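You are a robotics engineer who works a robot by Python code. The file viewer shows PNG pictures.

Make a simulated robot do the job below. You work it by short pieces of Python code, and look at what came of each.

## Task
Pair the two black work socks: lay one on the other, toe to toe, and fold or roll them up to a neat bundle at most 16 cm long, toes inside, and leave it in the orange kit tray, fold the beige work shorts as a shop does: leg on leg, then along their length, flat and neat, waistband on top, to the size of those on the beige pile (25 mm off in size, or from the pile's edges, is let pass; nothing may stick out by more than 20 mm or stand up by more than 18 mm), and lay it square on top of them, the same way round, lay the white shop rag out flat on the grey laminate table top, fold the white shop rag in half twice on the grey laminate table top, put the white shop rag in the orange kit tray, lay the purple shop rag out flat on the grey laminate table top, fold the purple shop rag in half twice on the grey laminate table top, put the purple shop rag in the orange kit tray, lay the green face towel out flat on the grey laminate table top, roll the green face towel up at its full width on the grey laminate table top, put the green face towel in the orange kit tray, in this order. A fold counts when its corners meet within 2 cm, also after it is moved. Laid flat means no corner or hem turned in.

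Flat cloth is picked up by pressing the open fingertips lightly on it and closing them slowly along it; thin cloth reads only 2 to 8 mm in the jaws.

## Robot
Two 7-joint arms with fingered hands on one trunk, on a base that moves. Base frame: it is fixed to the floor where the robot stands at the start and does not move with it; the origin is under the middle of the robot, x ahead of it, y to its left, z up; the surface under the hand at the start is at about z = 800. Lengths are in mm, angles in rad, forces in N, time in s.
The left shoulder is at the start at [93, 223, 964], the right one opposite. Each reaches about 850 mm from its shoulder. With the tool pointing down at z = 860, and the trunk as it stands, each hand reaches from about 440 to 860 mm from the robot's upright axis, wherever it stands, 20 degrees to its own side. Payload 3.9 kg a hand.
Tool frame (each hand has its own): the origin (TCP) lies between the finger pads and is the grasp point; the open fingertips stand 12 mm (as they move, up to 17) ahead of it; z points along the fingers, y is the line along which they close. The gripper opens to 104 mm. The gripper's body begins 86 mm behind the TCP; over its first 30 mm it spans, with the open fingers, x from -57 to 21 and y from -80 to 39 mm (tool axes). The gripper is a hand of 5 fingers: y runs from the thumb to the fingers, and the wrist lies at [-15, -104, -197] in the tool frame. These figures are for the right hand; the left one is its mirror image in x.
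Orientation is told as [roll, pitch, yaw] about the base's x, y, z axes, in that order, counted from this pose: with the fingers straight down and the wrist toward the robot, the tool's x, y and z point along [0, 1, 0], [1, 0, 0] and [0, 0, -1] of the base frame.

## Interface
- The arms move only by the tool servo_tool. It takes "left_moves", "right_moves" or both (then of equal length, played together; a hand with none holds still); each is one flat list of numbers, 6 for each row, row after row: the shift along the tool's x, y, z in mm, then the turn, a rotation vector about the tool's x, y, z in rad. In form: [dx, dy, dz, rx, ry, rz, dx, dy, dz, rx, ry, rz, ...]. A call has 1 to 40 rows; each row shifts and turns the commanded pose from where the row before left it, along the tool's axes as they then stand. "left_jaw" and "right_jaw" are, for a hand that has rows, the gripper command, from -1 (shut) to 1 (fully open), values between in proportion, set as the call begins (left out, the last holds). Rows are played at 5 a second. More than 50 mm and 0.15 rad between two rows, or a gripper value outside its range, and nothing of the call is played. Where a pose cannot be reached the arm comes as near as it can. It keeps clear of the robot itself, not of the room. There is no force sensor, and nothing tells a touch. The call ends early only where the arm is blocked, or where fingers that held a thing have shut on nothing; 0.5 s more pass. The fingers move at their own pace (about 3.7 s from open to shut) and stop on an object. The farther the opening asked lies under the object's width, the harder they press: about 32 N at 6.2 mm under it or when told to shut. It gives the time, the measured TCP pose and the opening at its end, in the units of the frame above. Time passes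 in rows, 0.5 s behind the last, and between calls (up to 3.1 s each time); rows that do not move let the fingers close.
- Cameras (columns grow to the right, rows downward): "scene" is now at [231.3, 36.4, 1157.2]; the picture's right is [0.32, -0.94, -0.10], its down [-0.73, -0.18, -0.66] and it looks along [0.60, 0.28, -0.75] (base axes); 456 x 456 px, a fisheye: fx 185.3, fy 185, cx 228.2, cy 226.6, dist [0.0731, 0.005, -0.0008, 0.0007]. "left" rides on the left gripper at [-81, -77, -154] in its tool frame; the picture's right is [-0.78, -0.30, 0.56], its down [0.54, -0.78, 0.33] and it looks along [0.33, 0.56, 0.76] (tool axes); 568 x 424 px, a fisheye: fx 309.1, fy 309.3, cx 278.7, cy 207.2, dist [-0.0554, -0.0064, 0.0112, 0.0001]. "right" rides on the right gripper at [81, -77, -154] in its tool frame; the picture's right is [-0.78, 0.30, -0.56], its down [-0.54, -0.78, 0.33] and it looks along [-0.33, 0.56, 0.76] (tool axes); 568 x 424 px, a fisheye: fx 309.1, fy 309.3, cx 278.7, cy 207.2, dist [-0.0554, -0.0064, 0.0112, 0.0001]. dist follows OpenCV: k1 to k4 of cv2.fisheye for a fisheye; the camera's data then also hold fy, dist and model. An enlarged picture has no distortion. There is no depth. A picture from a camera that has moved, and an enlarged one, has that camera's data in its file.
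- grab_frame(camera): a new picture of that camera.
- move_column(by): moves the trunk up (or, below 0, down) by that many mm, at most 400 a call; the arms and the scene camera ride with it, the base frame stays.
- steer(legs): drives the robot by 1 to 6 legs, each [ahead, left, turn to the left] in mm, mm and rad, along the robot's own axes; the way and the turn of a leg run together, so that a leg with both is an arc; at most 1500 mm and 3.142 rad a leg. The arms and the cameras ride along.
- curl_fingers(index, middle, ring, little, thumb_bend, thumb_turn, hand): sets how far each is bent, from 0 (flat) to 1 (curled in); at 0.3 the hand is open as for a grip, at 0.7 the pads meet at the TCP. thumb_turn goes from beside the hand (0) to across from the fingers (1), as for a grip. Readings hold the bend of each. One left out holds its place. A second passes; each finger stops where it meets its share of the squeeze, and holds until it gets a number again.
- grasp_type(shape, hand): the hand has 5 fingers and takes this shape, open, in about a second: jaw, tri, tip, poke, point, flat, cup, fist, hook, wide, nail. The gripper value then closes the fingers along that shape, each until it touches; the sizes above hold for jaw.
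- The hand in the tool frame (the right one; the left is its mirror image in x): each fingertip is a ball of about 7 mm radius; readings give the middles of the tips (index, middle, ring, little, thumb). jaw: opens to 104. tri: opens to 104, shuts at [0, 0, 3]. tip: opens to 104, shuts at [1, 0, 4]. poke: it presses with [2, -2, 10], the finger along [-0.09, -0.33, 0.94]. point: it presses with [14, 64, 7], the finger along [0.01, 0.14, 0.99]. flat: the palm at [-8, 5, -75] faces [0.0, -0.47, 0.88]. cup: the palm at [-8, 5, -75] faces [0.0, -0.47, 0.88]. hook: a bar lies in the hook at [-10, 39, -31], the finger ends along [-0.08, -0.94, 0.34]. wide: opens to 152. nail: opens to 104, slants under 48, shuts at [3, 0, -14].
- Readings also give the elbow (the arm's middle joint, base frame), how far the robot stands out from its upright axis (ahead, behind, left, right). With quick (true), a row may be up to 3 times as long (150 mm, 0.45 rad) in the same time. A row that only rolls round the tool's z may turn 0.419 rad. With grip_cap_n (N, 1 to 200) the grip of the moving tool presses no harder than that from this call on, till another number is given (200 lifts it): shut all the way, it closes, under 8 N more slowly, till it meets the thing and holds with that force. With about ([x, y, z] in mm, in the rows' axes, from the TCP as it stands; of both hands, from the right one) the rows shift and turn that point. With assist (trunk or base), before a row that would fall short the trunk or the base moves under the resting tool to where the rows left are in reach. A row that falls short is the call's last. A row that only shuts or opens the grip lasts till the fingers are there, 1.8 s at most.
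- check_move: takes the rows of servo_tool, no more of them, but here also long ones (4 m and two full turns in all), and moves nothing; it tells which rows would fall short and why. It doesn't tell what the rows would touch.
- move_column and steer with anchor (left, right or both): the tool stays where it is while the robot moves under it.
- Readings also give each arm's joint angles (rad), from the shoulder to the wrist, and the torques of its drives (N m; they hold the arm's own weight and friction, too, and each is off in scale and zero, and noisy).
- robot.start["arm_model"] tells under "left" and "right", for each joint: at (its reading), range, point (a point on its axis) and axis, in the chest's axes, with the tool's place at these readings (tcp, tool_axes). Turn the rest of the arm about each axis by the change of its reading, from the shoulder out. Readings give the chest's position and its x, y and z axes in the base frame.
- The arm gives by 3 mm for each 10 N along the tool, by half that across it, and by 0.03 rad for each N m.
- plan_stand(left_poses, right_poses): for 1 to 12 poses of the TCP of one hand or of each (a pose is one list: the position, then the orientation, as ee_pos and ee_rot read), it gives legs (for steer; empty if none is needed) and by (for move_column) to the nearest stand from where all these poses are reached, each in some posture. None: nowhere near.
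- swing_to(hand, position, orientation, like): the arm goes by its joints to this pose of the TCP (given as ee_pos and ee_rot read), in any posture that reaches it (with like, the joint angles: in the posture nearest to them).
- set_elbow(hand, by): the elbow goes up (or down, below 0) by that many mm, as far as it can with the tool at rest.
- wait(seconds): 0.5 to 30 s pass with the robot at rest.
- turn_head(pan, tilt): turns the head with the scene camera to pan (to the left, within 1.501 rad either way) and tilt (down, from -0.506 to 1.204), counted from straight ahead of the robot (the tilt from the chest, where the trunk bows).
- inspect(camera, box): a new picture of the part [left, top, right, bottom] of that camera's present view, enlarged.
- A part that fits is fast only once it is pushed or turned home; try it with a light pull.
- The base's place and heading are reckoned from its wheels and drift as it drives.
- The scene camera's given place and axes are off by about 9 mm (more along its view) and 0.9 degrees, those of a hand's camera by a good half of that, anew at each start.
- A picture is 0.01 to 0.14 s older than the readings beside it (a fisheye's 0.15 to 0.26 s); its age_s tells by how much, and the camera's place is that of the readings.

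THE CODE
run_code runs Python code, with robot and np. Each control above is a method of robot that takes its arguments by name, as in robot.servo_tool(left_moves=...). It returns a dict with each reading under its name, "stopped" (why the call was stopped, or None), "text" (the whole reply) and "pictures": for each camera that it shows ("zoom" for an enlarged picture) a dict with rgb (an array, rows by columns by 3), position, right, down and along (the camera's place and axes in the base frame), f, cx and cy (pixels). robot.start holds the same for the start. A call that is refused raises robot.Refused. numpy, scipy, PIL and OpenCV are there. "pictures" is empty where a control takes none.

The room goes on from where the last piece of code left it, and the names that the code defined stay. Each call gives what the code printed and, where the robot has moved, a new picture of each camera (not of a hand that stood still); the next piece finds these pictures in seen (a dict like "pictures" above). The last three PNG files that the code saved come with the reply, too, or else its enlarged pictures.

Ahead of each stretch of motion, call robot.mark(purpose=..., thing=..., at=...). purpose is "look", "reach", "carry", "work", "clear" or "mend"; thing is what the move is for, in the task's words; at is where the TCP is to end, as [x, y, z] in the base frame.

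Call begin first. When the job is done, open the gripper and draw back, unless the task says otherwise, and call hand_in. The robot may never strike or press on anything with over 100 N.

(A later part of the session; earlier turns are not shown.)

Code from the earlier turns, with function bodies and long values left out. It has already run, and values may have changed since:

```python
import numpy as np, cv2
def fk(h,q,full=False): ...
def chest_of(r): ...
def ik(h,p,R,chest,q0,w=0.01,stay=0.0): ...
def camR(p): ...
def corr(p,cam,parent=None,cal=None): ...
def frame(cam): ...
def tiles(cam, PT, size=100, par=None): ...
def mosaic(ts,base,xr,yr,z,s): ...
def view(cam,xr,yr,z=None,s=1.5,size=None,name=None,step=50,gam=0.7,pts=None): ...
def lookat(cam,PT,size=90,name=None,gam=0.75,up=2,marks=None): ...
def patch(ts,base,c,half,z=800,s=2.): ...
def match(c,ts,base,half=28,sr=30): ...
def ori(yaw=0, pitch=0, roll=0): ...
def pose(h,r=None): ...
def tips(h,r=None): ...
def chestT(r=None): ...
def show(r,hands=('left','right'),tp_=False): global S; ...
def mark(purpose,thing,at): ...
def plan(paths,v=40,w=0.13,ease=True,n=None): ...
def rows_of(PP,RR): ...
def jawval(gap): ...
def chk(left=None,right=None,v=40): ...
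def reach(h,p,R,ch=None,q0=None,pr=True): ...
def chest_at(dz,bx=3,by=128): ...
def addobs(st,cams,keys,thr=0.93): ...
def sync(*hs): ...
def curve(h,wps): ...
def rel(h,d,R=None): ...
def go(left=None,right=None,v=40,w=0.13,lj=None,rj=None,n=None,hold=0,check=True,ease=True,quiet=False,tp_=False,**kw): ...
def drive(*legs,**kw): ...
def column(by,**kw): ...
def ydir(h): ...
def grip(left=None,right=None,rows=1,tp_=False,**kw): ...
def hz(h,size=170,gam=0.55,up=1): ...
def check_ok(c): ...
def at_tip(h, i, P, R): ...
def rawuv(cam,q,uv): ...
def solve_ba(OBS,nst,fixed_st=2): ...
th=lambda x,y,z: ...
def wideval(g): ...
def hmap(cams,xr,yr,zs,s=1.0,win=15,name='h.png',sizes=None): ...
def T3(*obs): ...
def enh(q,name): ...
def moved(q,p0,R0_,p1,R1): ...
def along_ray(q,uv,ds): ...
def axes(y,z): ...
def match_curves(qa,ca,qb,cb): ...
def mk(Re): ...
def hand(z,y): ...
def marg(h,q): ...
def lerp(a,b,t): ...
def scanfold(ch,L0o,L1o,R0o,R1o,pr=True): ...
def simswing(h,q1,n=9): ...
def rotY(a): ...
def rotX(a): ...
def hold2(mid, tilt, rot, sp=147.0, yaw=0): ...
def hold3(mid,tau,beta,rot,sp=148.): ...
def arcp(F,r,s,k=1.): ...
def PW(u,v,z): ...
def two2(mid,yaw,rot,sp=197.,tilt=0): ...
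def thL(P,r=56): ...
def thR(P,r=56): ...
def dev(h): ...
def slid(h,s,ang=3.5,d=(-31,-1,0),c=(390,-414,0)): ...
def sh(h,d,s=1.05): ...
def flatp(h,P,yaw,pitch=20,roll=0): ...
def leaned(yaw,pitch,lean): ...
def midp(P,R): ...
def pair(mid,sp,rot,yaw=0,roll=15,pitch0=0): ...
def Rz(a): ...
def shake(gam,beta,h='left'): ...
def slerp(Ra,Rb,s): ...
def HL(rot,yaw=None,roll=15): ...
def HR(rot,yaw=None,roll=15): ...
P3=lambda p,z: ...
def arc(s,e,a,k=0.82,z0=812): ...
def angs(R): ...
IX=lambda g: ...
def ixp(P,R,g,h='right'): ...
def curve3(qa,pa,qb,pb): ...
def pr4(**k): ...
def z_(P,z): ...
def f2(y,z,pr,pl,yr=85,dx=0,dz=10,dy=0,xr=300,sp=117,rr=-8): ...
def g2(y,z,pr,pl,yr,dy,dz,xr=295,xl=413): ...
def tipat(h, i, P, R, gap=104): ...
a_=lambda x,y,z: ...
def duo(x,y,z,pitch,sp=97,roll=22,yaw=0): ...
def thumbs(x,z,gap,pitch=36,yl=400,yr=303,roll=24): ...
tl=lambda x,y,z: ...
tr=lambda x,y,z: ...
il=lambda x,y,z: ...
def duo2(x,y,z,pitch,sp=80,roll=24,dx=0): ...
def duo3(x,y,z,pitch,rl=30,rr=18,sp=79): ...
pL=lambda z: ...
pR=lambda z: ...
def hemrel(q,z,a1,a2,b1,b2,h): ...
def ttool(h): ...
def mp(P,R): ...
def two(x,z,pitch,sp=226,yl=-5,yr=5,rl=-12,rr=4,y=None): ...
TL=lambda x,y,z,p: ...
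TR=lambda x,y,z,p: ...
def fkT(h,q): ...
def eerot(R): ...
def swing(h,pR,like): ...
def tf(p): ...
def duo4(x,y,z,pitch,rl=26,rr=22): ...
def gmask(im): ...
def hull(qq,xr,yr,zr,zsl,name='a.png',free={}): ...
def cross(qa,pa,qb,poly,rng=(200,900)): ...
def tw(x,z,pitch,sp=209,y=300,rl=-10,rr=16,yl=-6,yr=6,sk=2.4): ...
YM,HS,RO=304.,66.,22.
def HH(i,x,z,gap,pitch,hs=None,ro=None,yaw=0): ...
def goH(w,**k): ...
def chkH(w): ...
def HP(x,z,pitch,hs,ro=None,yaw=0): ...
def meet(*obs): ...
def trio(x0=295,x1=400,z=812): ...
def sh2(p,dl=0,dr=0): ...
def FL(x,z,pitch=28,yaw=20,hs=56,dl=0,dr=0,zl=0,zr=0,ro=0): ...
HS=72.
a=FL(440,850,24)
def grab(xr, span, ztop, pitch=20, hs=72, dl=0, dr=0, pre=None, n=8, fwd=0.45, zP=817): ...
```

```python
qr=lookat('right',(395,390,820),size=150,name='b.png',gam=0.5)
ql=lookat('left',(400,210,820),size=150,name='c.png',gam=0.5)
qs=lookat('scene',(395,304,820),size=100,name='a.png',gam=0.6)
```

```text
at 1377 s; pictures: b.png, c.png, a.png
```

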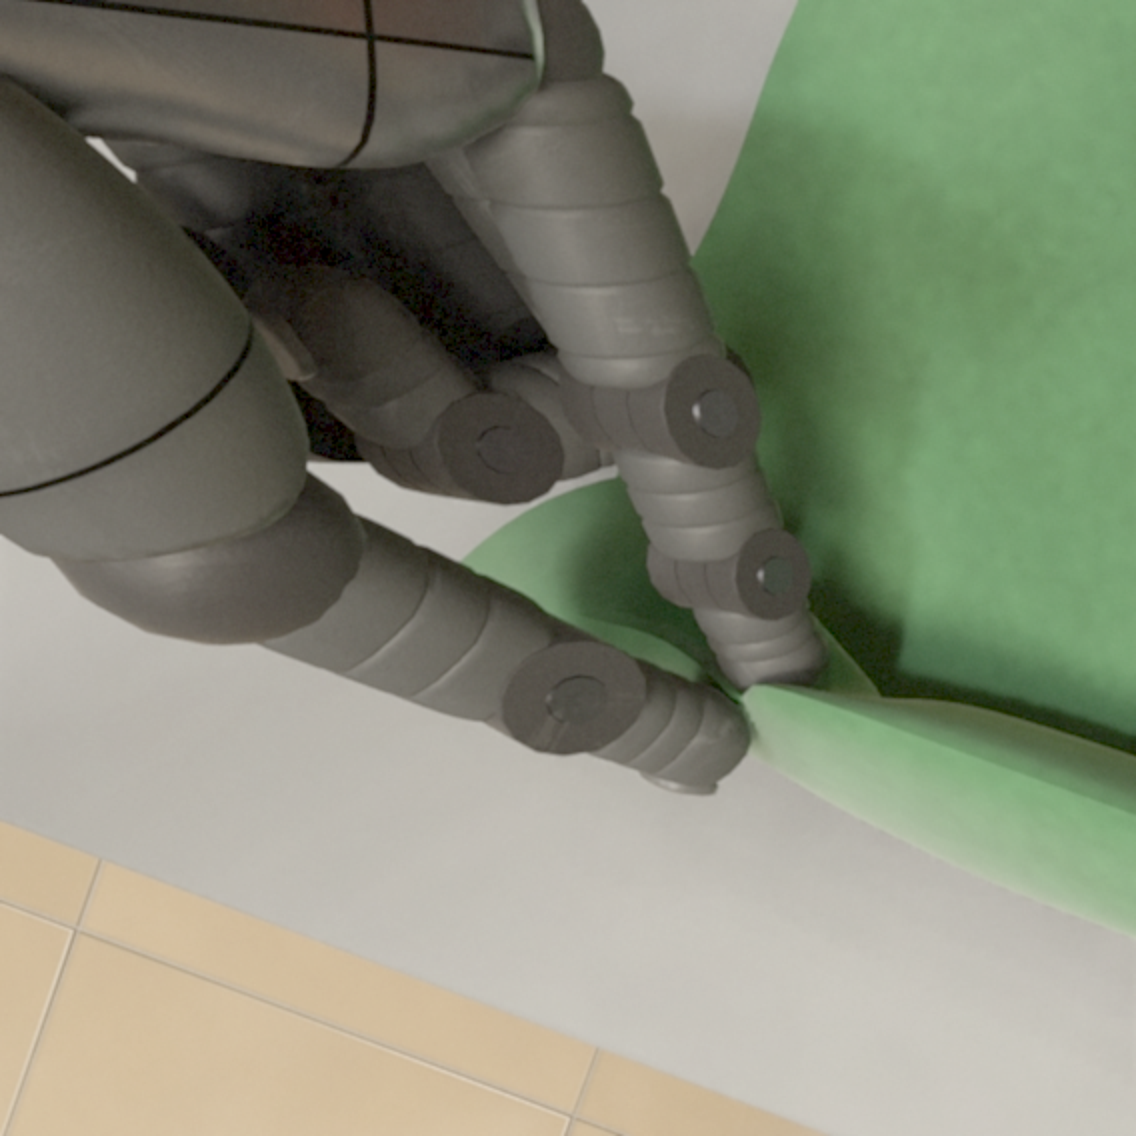

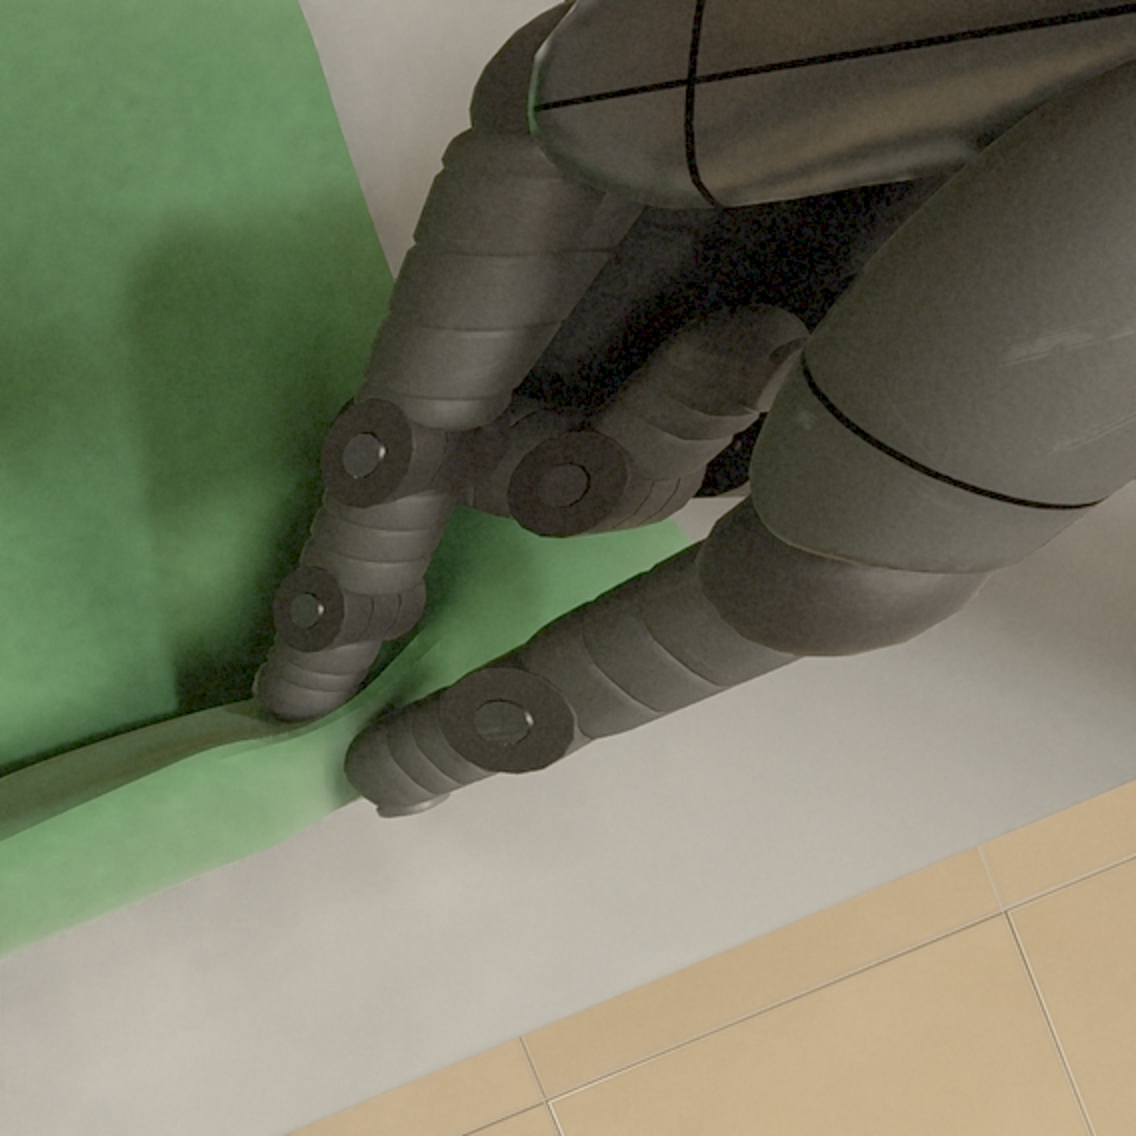

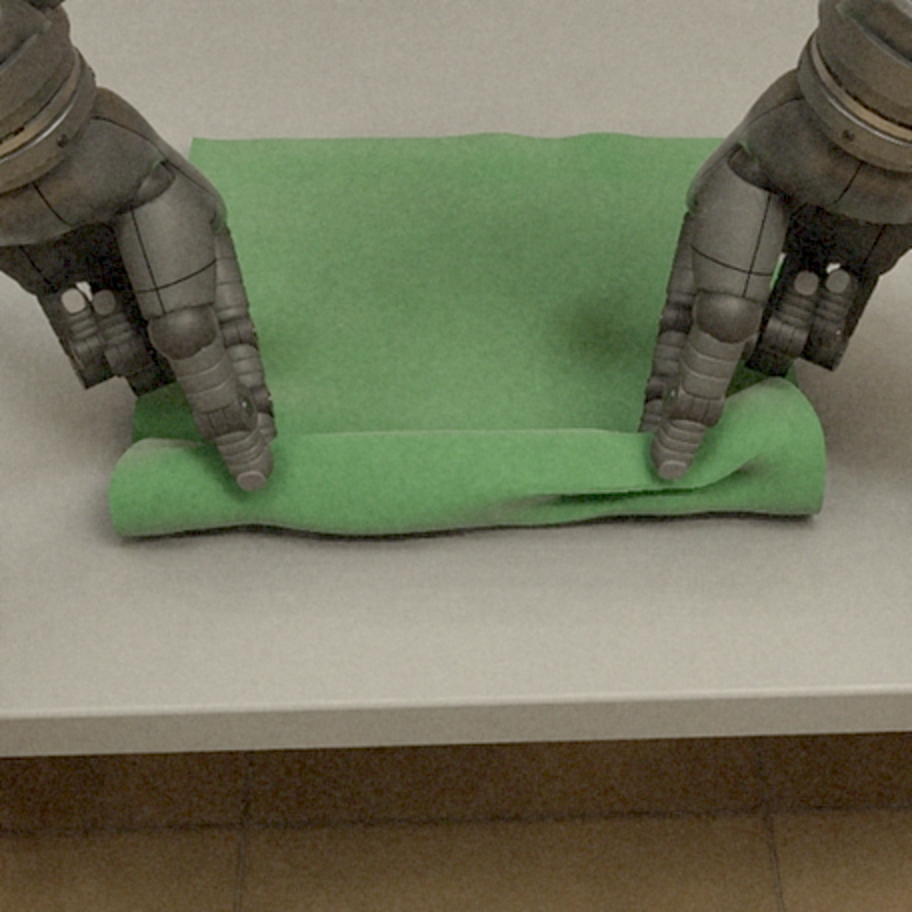

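```python
mark('work','green face towel',(416,YM,830))
goH([sh2(HP(406,831,-39,74),0,1),sh2(HP(415,827,-40,74),0,3)],n=6,hold=3)
print(tips('left')[[0,4]],tips('right')[[0,4]])
trio(355,460,818)
```

```text
t 1378.4 stopped None baseT [-122.  279.] 0.015
  left [415.1 378.3 829.5] ypr [ -0.  -40.2 -21. ] gap 0.0 q [ 1.37  0.48 -1.14  1.29  1.44 -1.57  0.95] el [207. 641. 991.]
  right [421.2 229.  829.6] ypr [  0.2 -39.5  21.3] gap 0.0 q [ 1.28  0.36 -0.97  1.27  1.27 -1.65  1.  ] el [222. -40. 964.]
[[416.11 374.   825.24]
 [402.92 376.29 835.81]] [[421.95 232.42 825.29]
 [406.71 229.04 836.03]]
at 1378 s; pictures: scene, right, left, a.png, b.png, c.png
```

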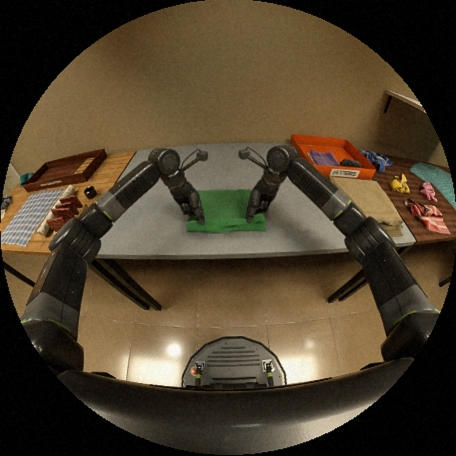

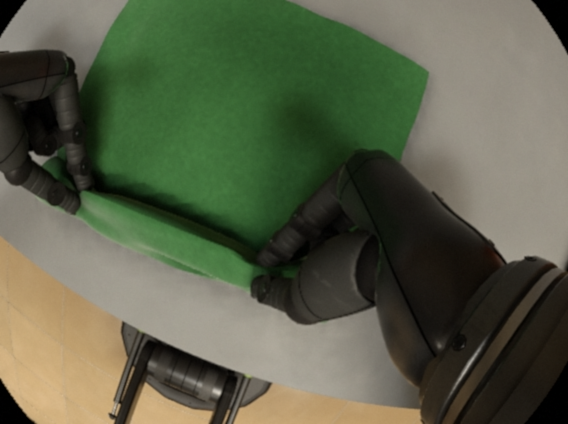

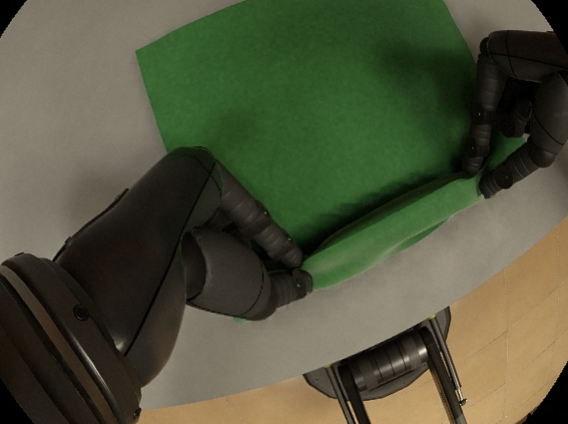

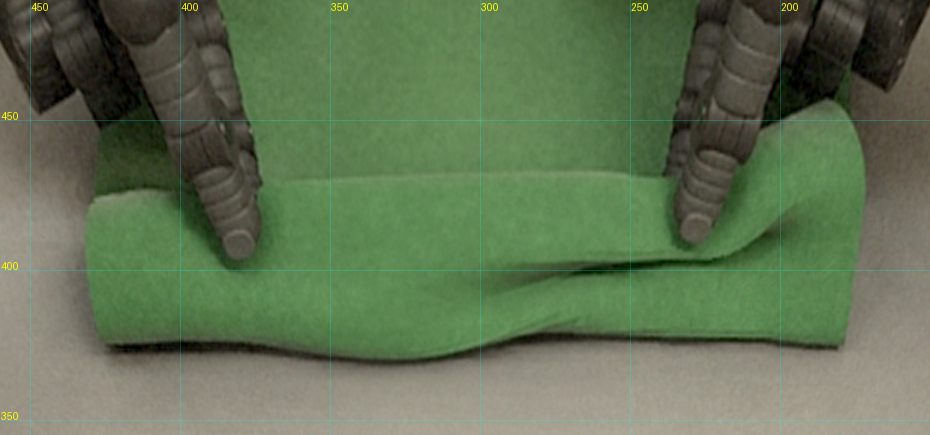

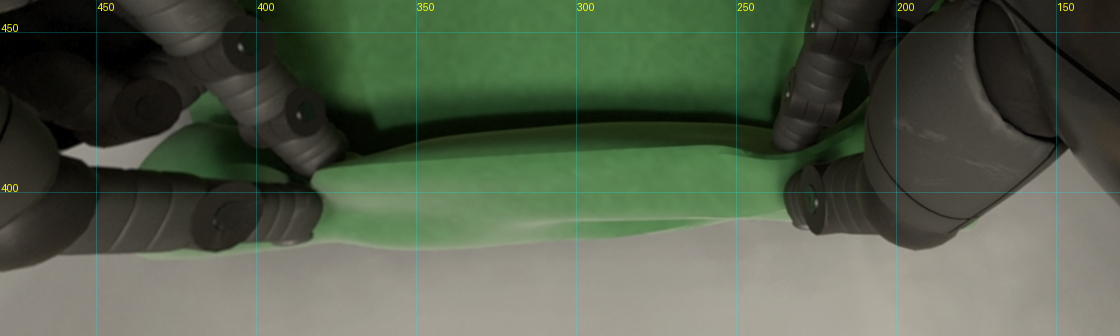

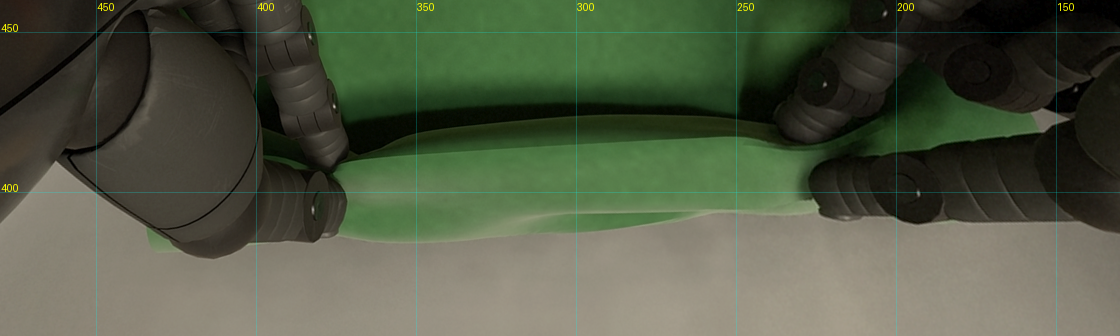

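```python
mark('mend','green face towel',(388,YM,850))
goH([HP(404,840,-34,74.5),HP(389,848,-24,75)],n=8,hold=3)
print(tips('left')[[0,4]],tips('right')[[0,4]])
trio(345,450,822)
```

```text
t 1380.9 stopped None baseT [-122.  279.] 0.015
  left [388.2 379.5 850.7] ypr [ -0.  -24.2 -21.1] gap 0.0 q [ 1.32  0.66 -1.11  1.72  1.27 -1.44  1.13] el [175. 691. 988.]
  right [391.5 228.  850.8] ypr [  0.1 -24.   21.3] gap 0.0 q [ 1.21  0.51 -0.96  1.7   1.12 -1.57  1.18] el [198. -86. 952.]
[[391.19 374.66 846.83]
 [374.67 377.03 852.77]] [[393.35 231.43 846.84]
 [375.79 228.08 853.12]]
at 1381 s; pictures: scene, right, left, a.png, b.png, c.png
```

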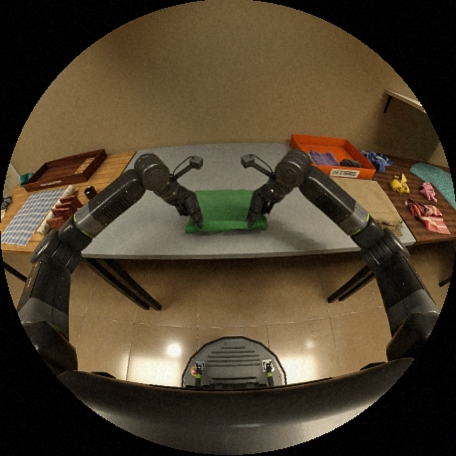

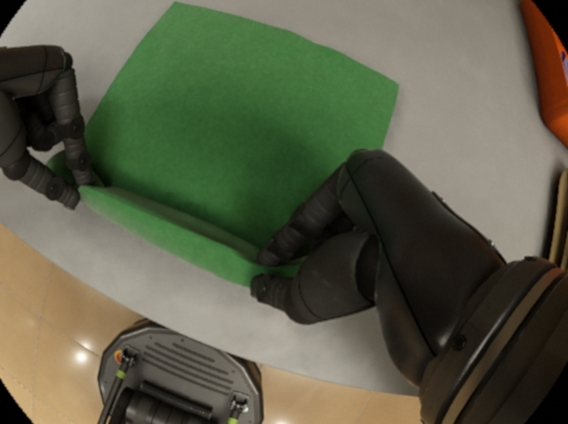

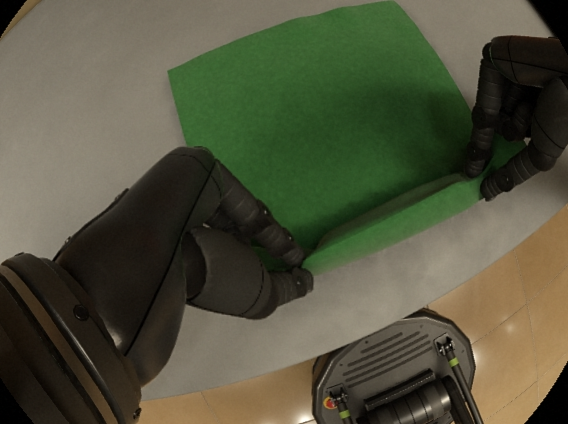

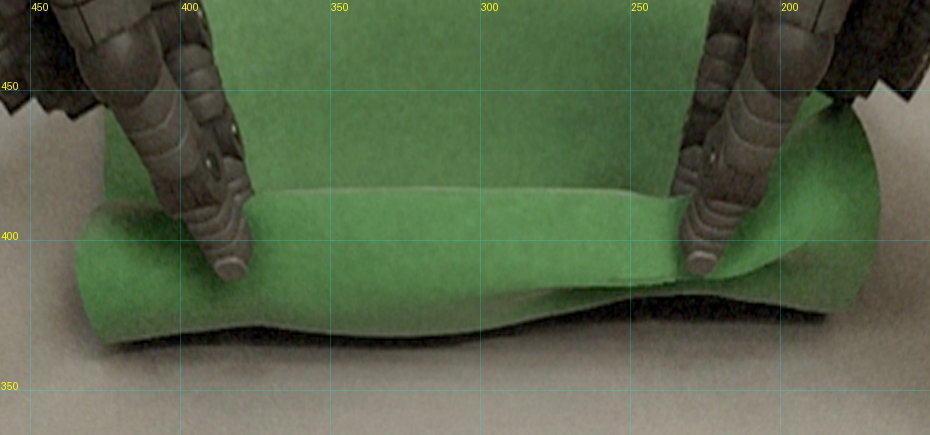

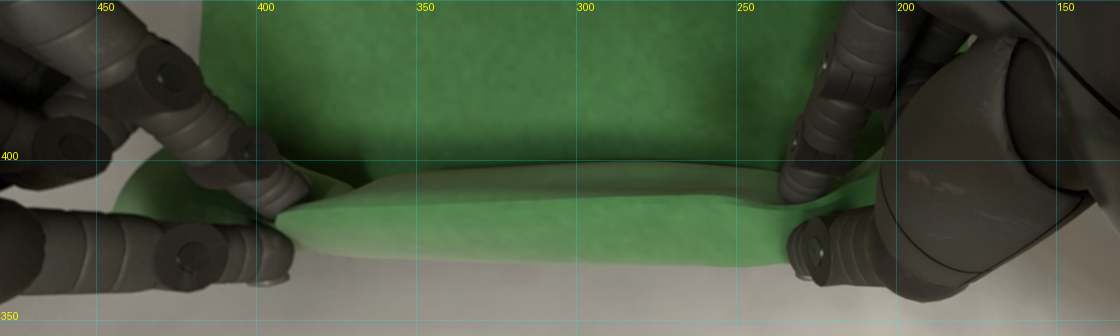

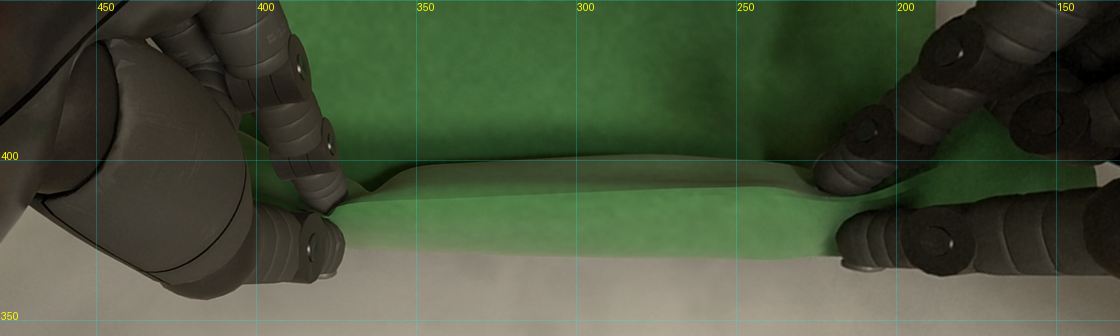

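```python
qr=lookat('right',(405,200,835),size=170,name='b.png',gam=0.5)
ql=lookat('left',(405,195,835),size=130,name='c.png',gam=0.45)
qs=lookat('scene',(400,205,830),size=45,name='a.png',gam=0.55)
print(tips('right'))
```

```text
[[393.35 231.43 846.84]
 [410.43 198.52 897.34]
 [407.78 181.31 898.94]
 [406.98 168.66 899.54]
 [375.79 228.08 853.12]]
at 1381 s; pictures: b.png, c.png, a.png
```

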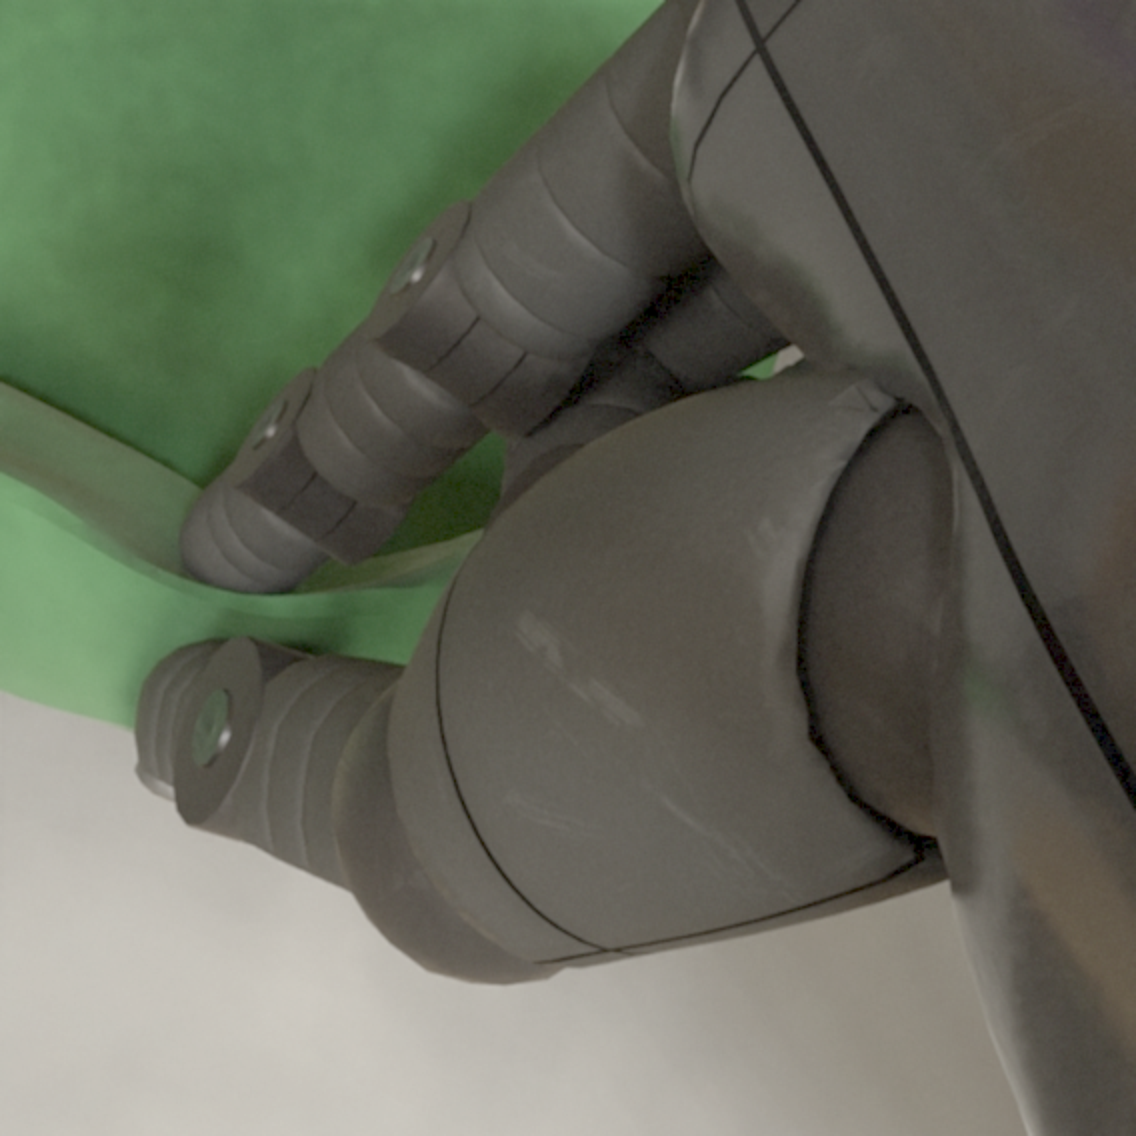

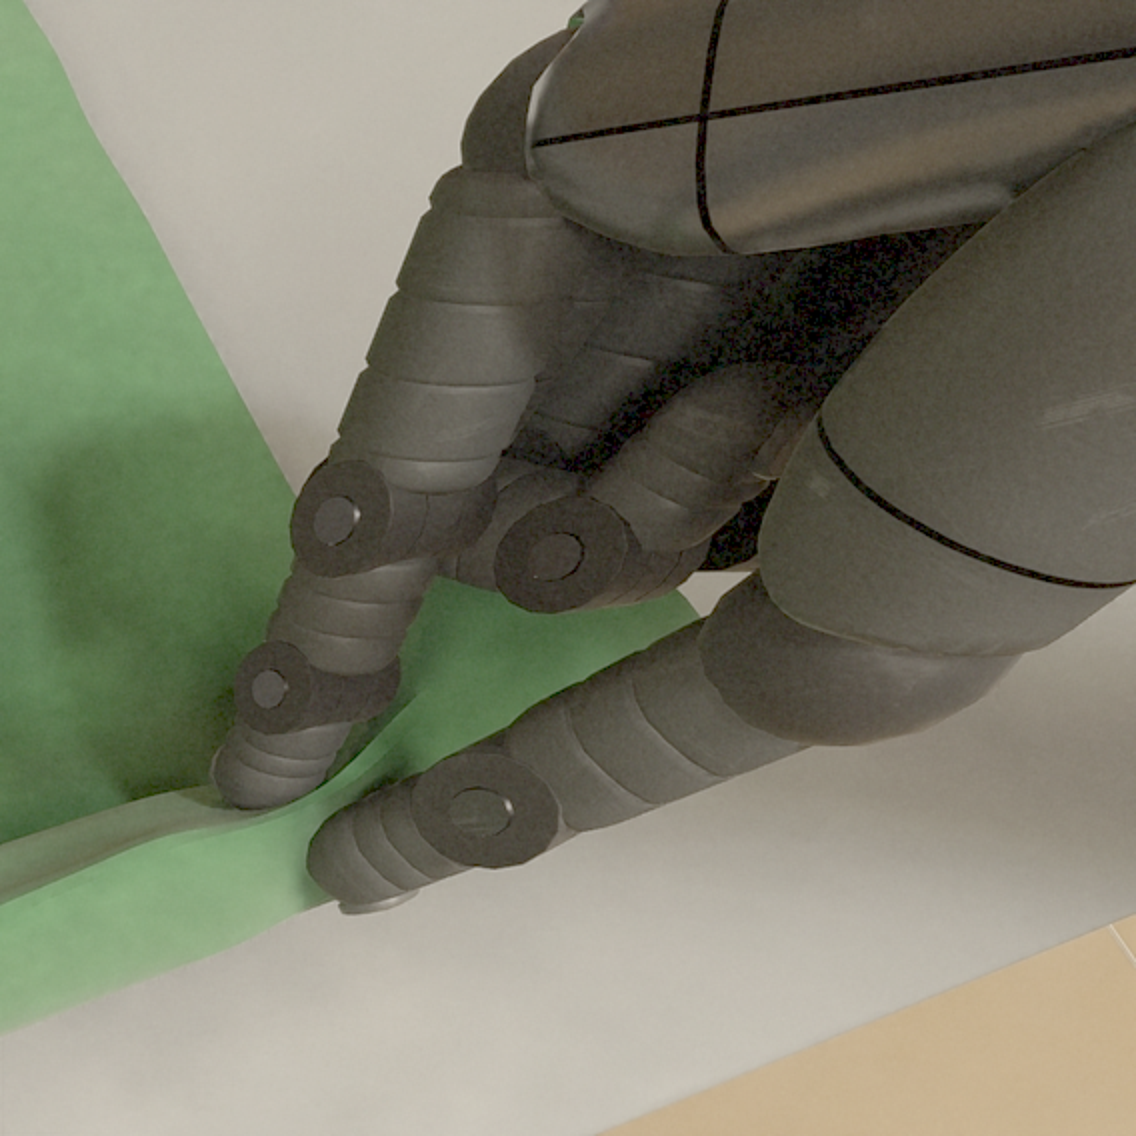

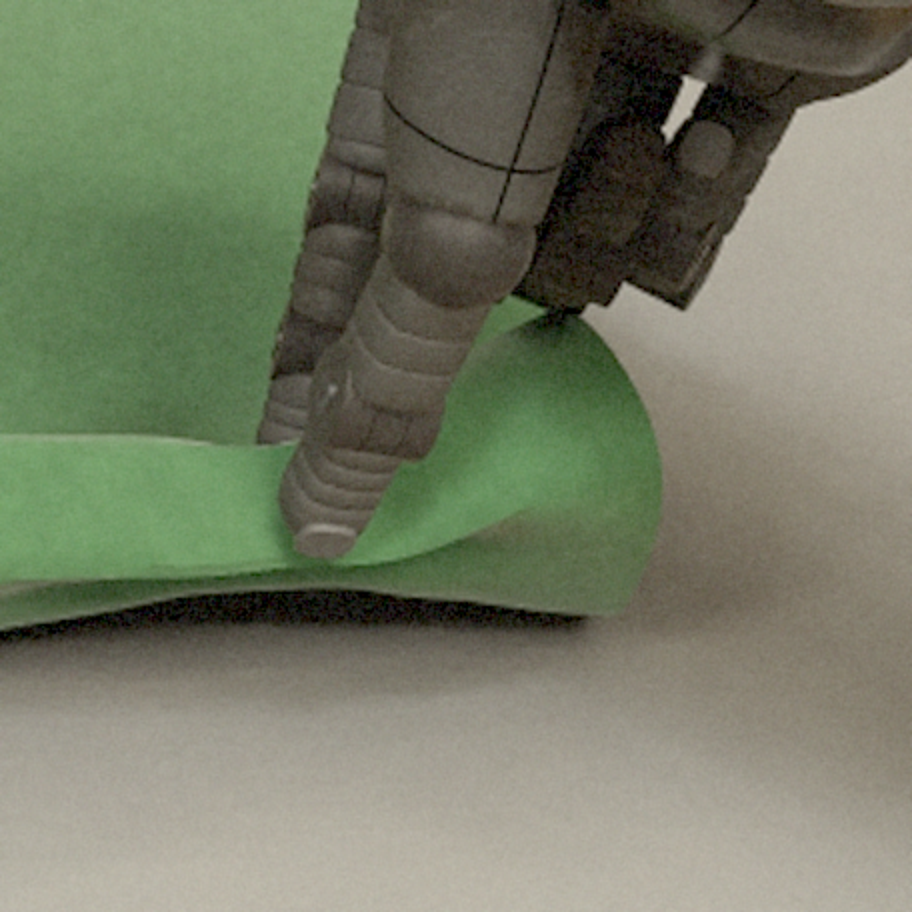

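```python
mark('work','green face towel',(408,YM,833))
goH([sh2(HP(390,838,-28,74.5),0,-3),sh2(HP(398,833,-35,74.5),0,-4),sh2(HP(408,829,-40,74.5),0,-4)],n=8,hold=1,quiet=True)
HS=74.
goH([sh2(HH(4,401,836,10,-33),0,-4),sh2(HH(4,403,837,22,-22),0,-4)],n=5,lj=jawval(22),rj=jawval(22),hold=1,quiet=True,grip_cap_n=200)
mark('look','green face towel',(420,140,850))
a=HH(4,412,836,22,-14); b=HH(4,412,862,22,-4)
Lf=(np.array([415,462,862.]),ori(0,0,-62)); Rf=(np.array([420,142,862.]),ori(0,0,62))
print(chk(left=[a[0],b[0],Lf],right=[a[1],b[1],Rf])['text'][:80])
go(left=[a[0],b[0],Lf],right=[a[1],b[1],Rf],n=16,hold=3)
view('scene',(330,630),(130,480),z=815,s=2.5,name='a.png')
qr=lookat('right',(410,180,818),size=150,name='b.png',gam=0.5)
ql=lookat('left',(400,430,818),size=150,name='c.png',gam=0.5)
```

```text
every row is in reach
left fingertips at the last pose, as now bent (base frame)
t 1388.4 stopped None baseT [-122.  279.] 0.015
  left [415.4 461.3 861.6] ypr [ -0.1   0.1 -61.8] gap 23.0 q [ 0.81  1.05 -0.84  1.75  1.86 -0.5   0.5 ] el [ 40. 779. 953.]
  right [420.3 141.5 862. ] ypr [ 0.3  0.3 61.9] gap 22.0 q [ 0.69  0.92 -0.66  1.81  1.51 -0.57  0.76] el [  57. -197.  914.]
at 1388 s; pictures: scene, right, left, a.png, b.png, c.png
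```

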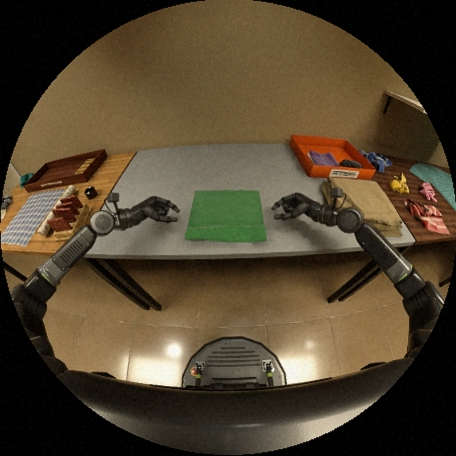

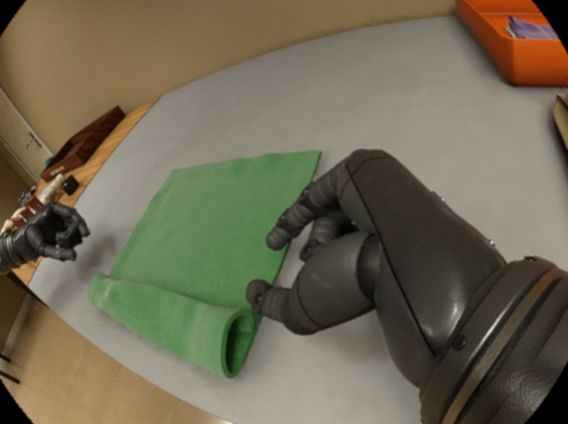

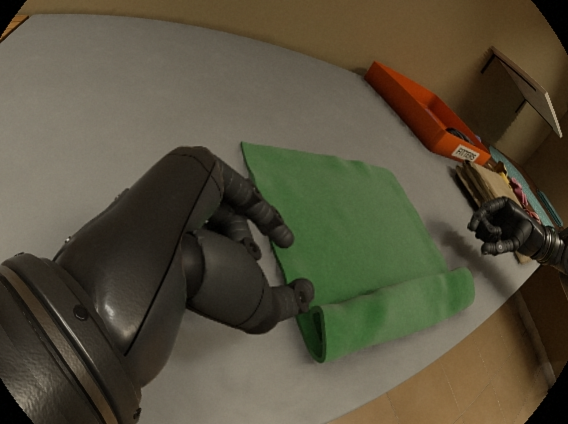

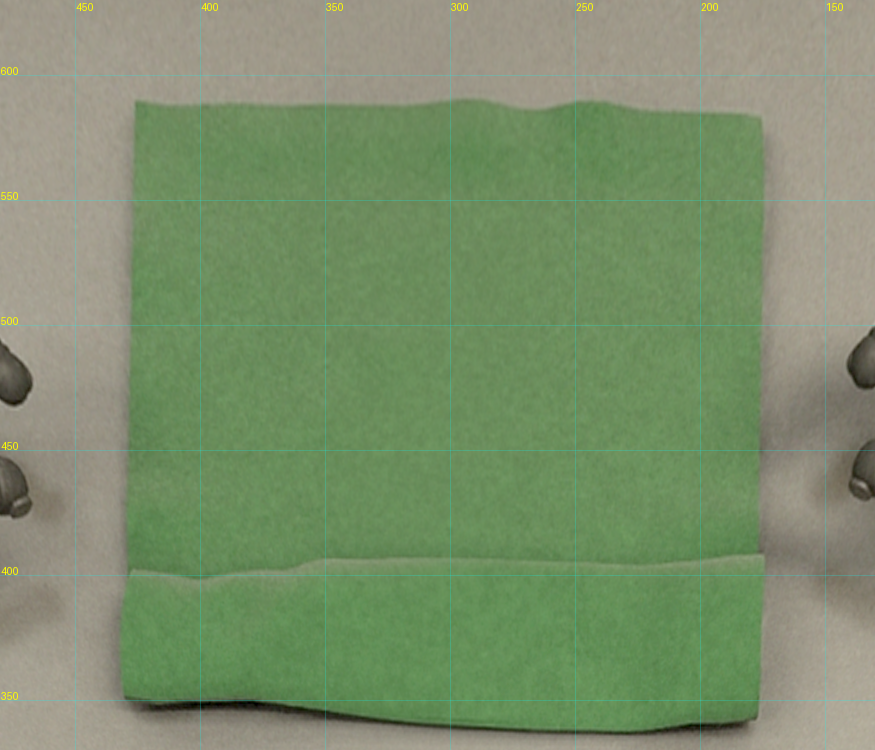

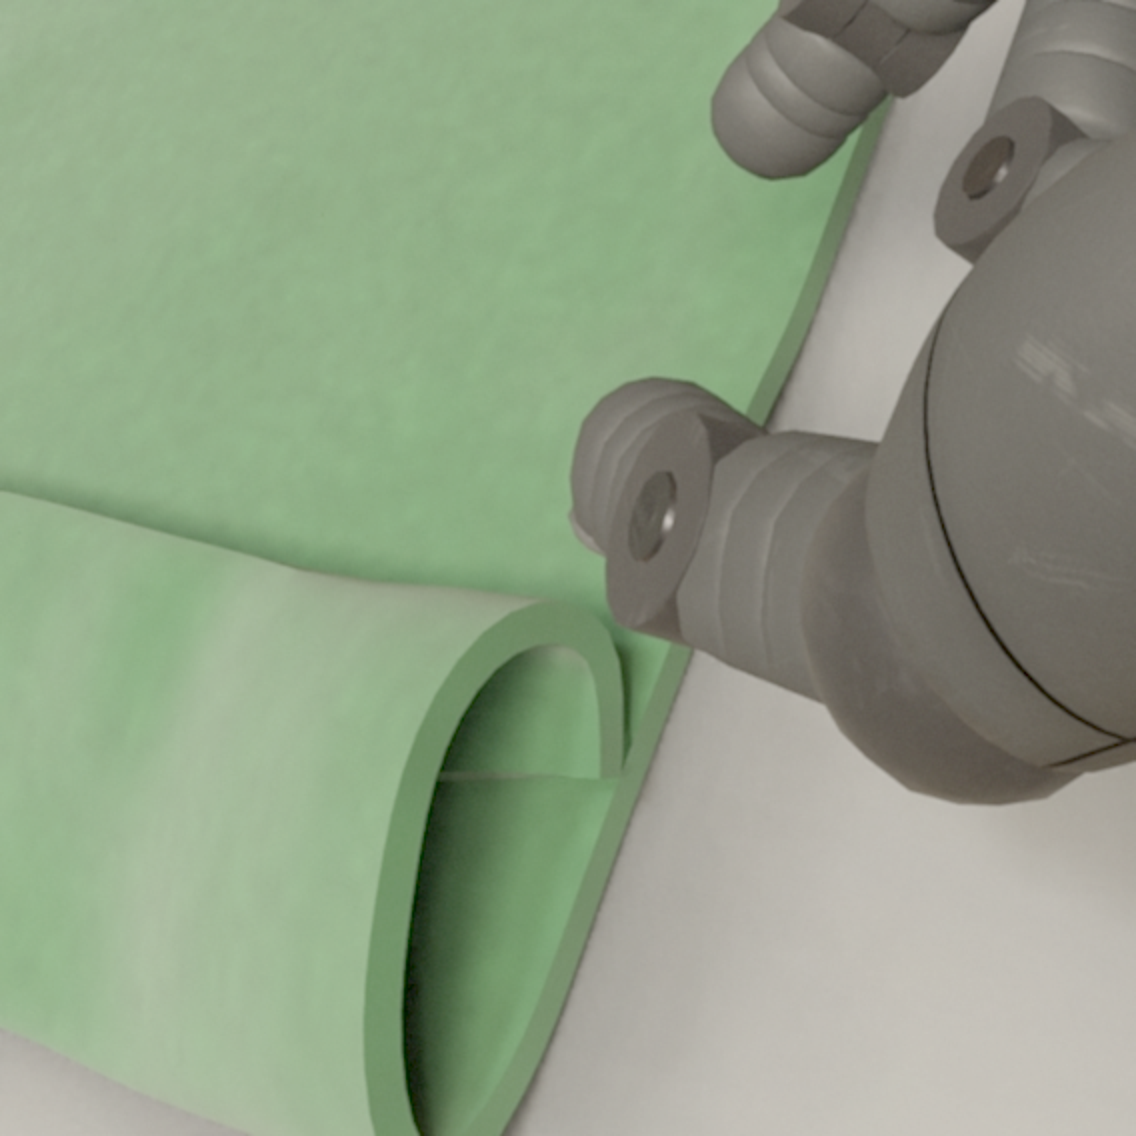

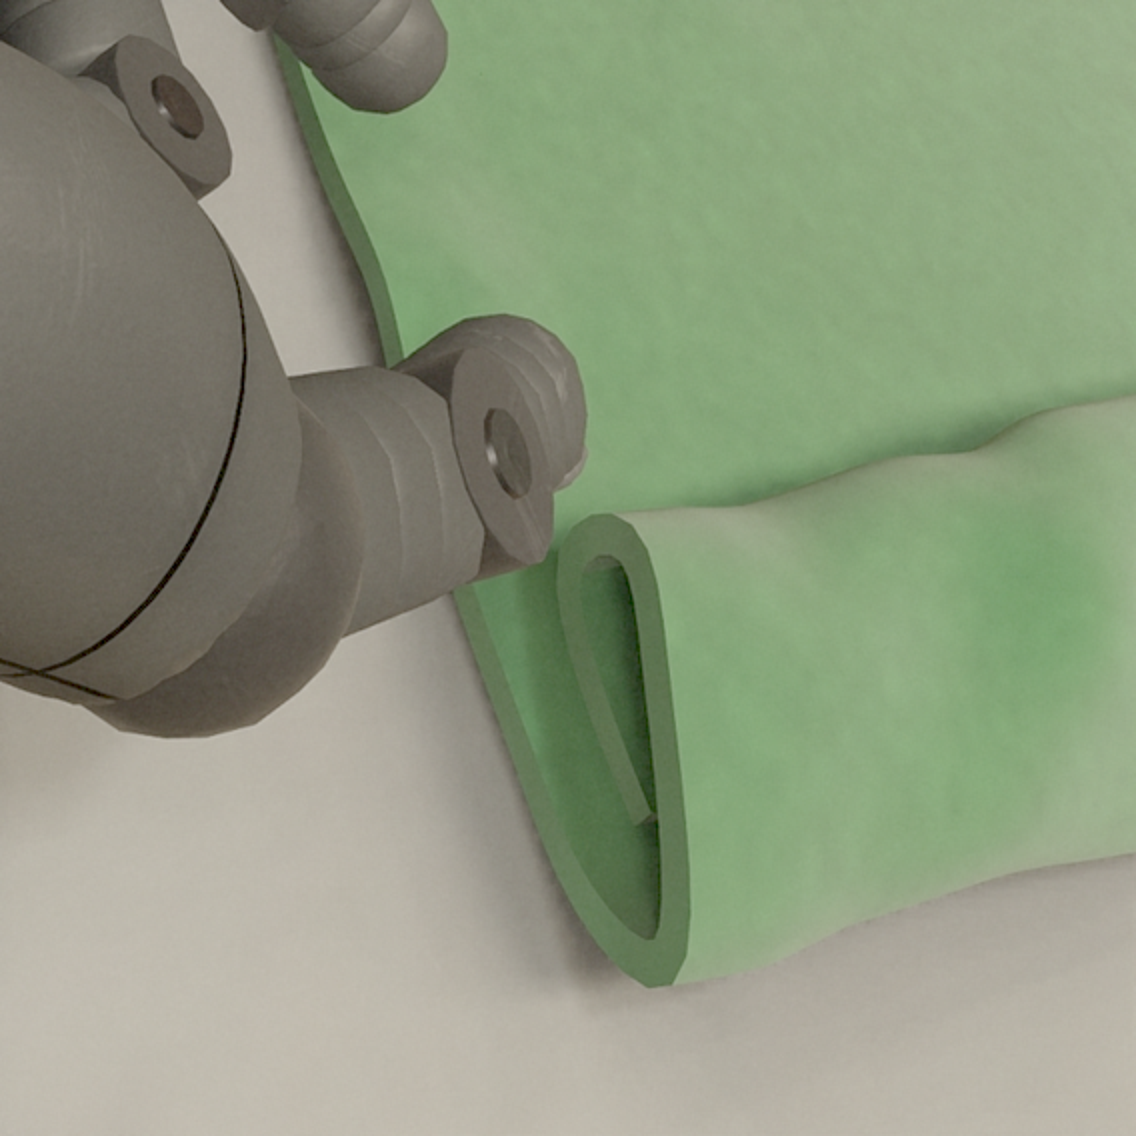

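```python
RO=14.; HS=88.
mark('mend','green face towel',(345,YM,816))
w=[HH(4,350,862,70,2,112,ro=40),HH(4,320,838,84,4,90,ro=18),HH(4,316,811,84,4)]
w=[sh2(p,4,-4) for p in w]
print(chkH(w)[:60])
goH(w,n=14,lj=jawval(84),rj=jawval(84),hold=2,quiet=True,grip_cap_n=200)
print(tips('left')[[0,4]].round(1),tips('right')[[0,4]].round(1))
goH([sh2(HH(4,316,811.5,34,6),4,-4)],n=8,lj=jawval(34),rj=jawval(34),hold=2,ease=False,grip_cap_n=5)
print(tips('left')[[0,4]].round(1),tips('right')[[0,4]].round(1))
view('scene',(290,630),(130,480),z=812,s=2.5,name='a.png')
view('right',(295,400),(130,480),z=812,s=3.2,name='b.png',gam=0.8)
view('left',(295,400),(130,480),z=812,s=3.2,name='c.png',gam=0.8)
```

```text
every row is in reach
left fingertips at the last pose, as n
[[415.7 391.5 816.4]
 [316.  392.8 810.3]] [[411.9 216.9 816.3]
 [313.3 215.9 810. ]]
t 1394.2 stopped None baseT [-122.  279.] 0.015
  left [341.9 393.  816.9] ypr [ -0.1   5.8 -14.2] gap 32.0 q [ 1.1   0.85 -1.21  2.24  0.54 -1.3   1.39] el [113. 738. 956.]
  right [337.4 215.4 816.1] ypr [ 0.4  5.9 14.2] gap 26.3 q [ 0.97  0.66 -1.09  2.24  0.43 -1.48  1.36] el [ 139. -129.  907.]
[[366.5 392.1 816.5]
 [317.4 392.7 811.5]] [[355.3 217.9 814.3]
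 [318.1 215.8 812.2]]
at 1394 s; pictures: scene, right, left, a.png, b.png, c.png
```

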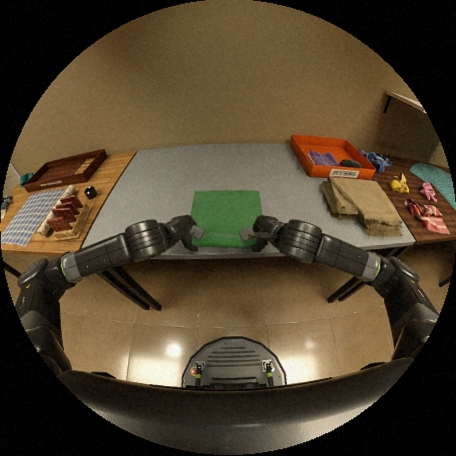

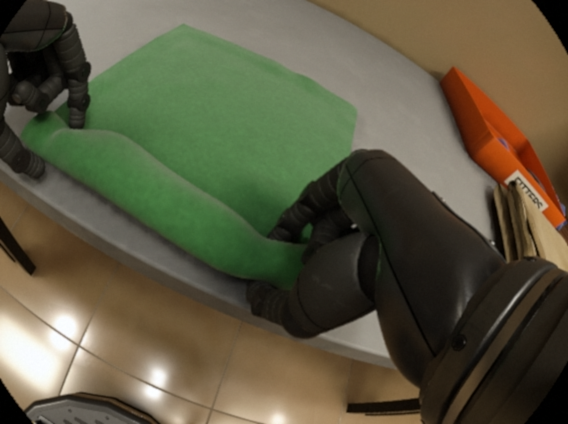

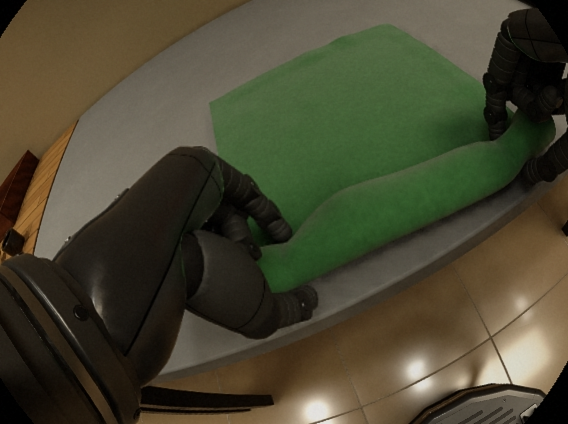

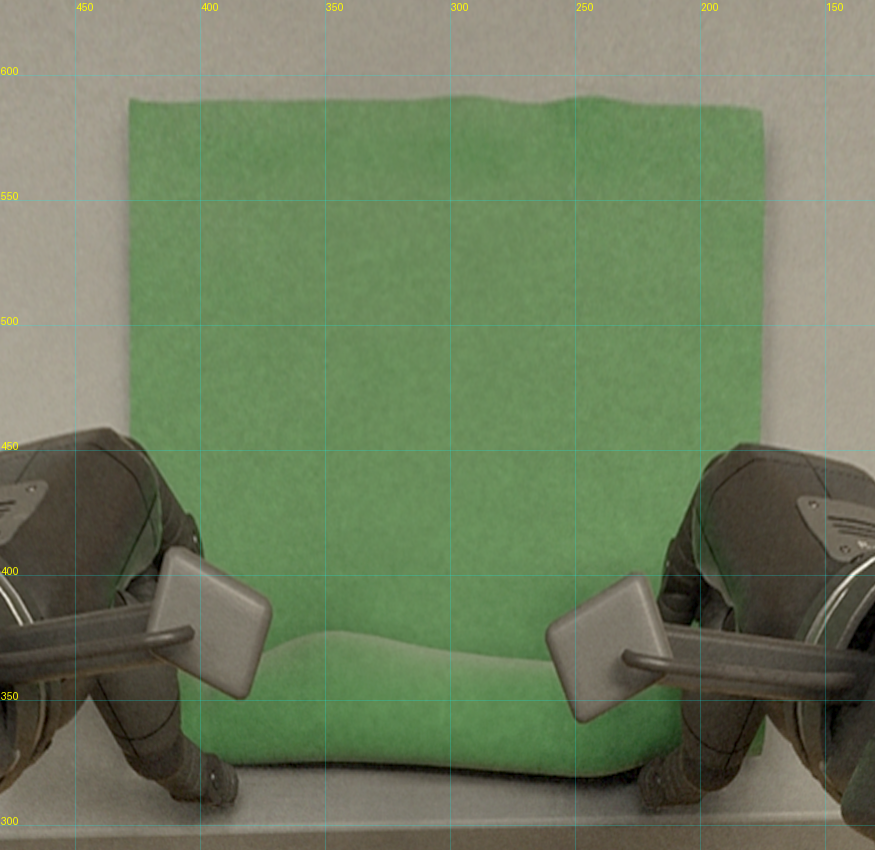

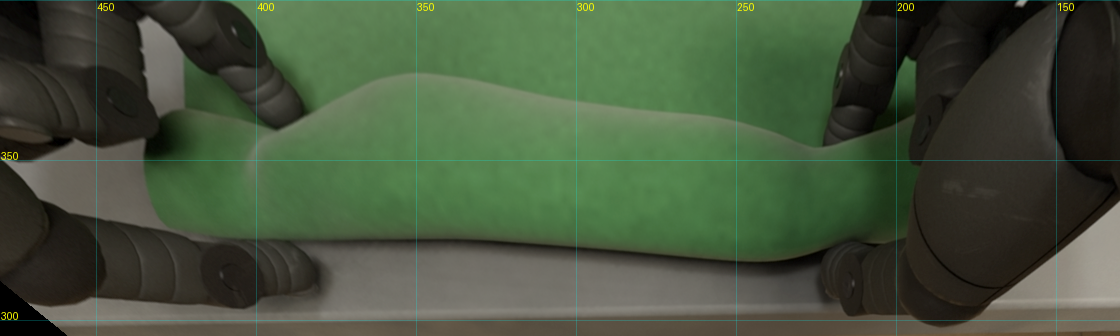

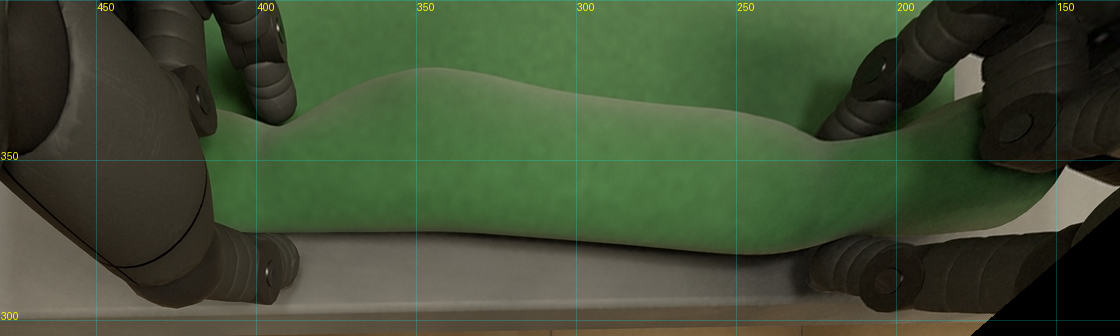

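```python
sync()
print(tips('left')[[0,4]].round(1),tips('right')[[0,4]].round(1))
qr=lookat('right',(348,370,815),size=200,name='b.png',gam=0.5)
ql=lookat('left',(342,235,815),size=200,name='c.png',gam=0.5)
qs=lookat('scene',(345,304,815),size=110,name='a.png',gam=0.6)
```

```text
[[366.5 392.1 816.5]
 [317.4 392.7 811.5]] [[355.3 217.9 814.3]
 [318.1 215.8 812.2]]
at 1394 s; pictures: b.png, c.png, a.png
```

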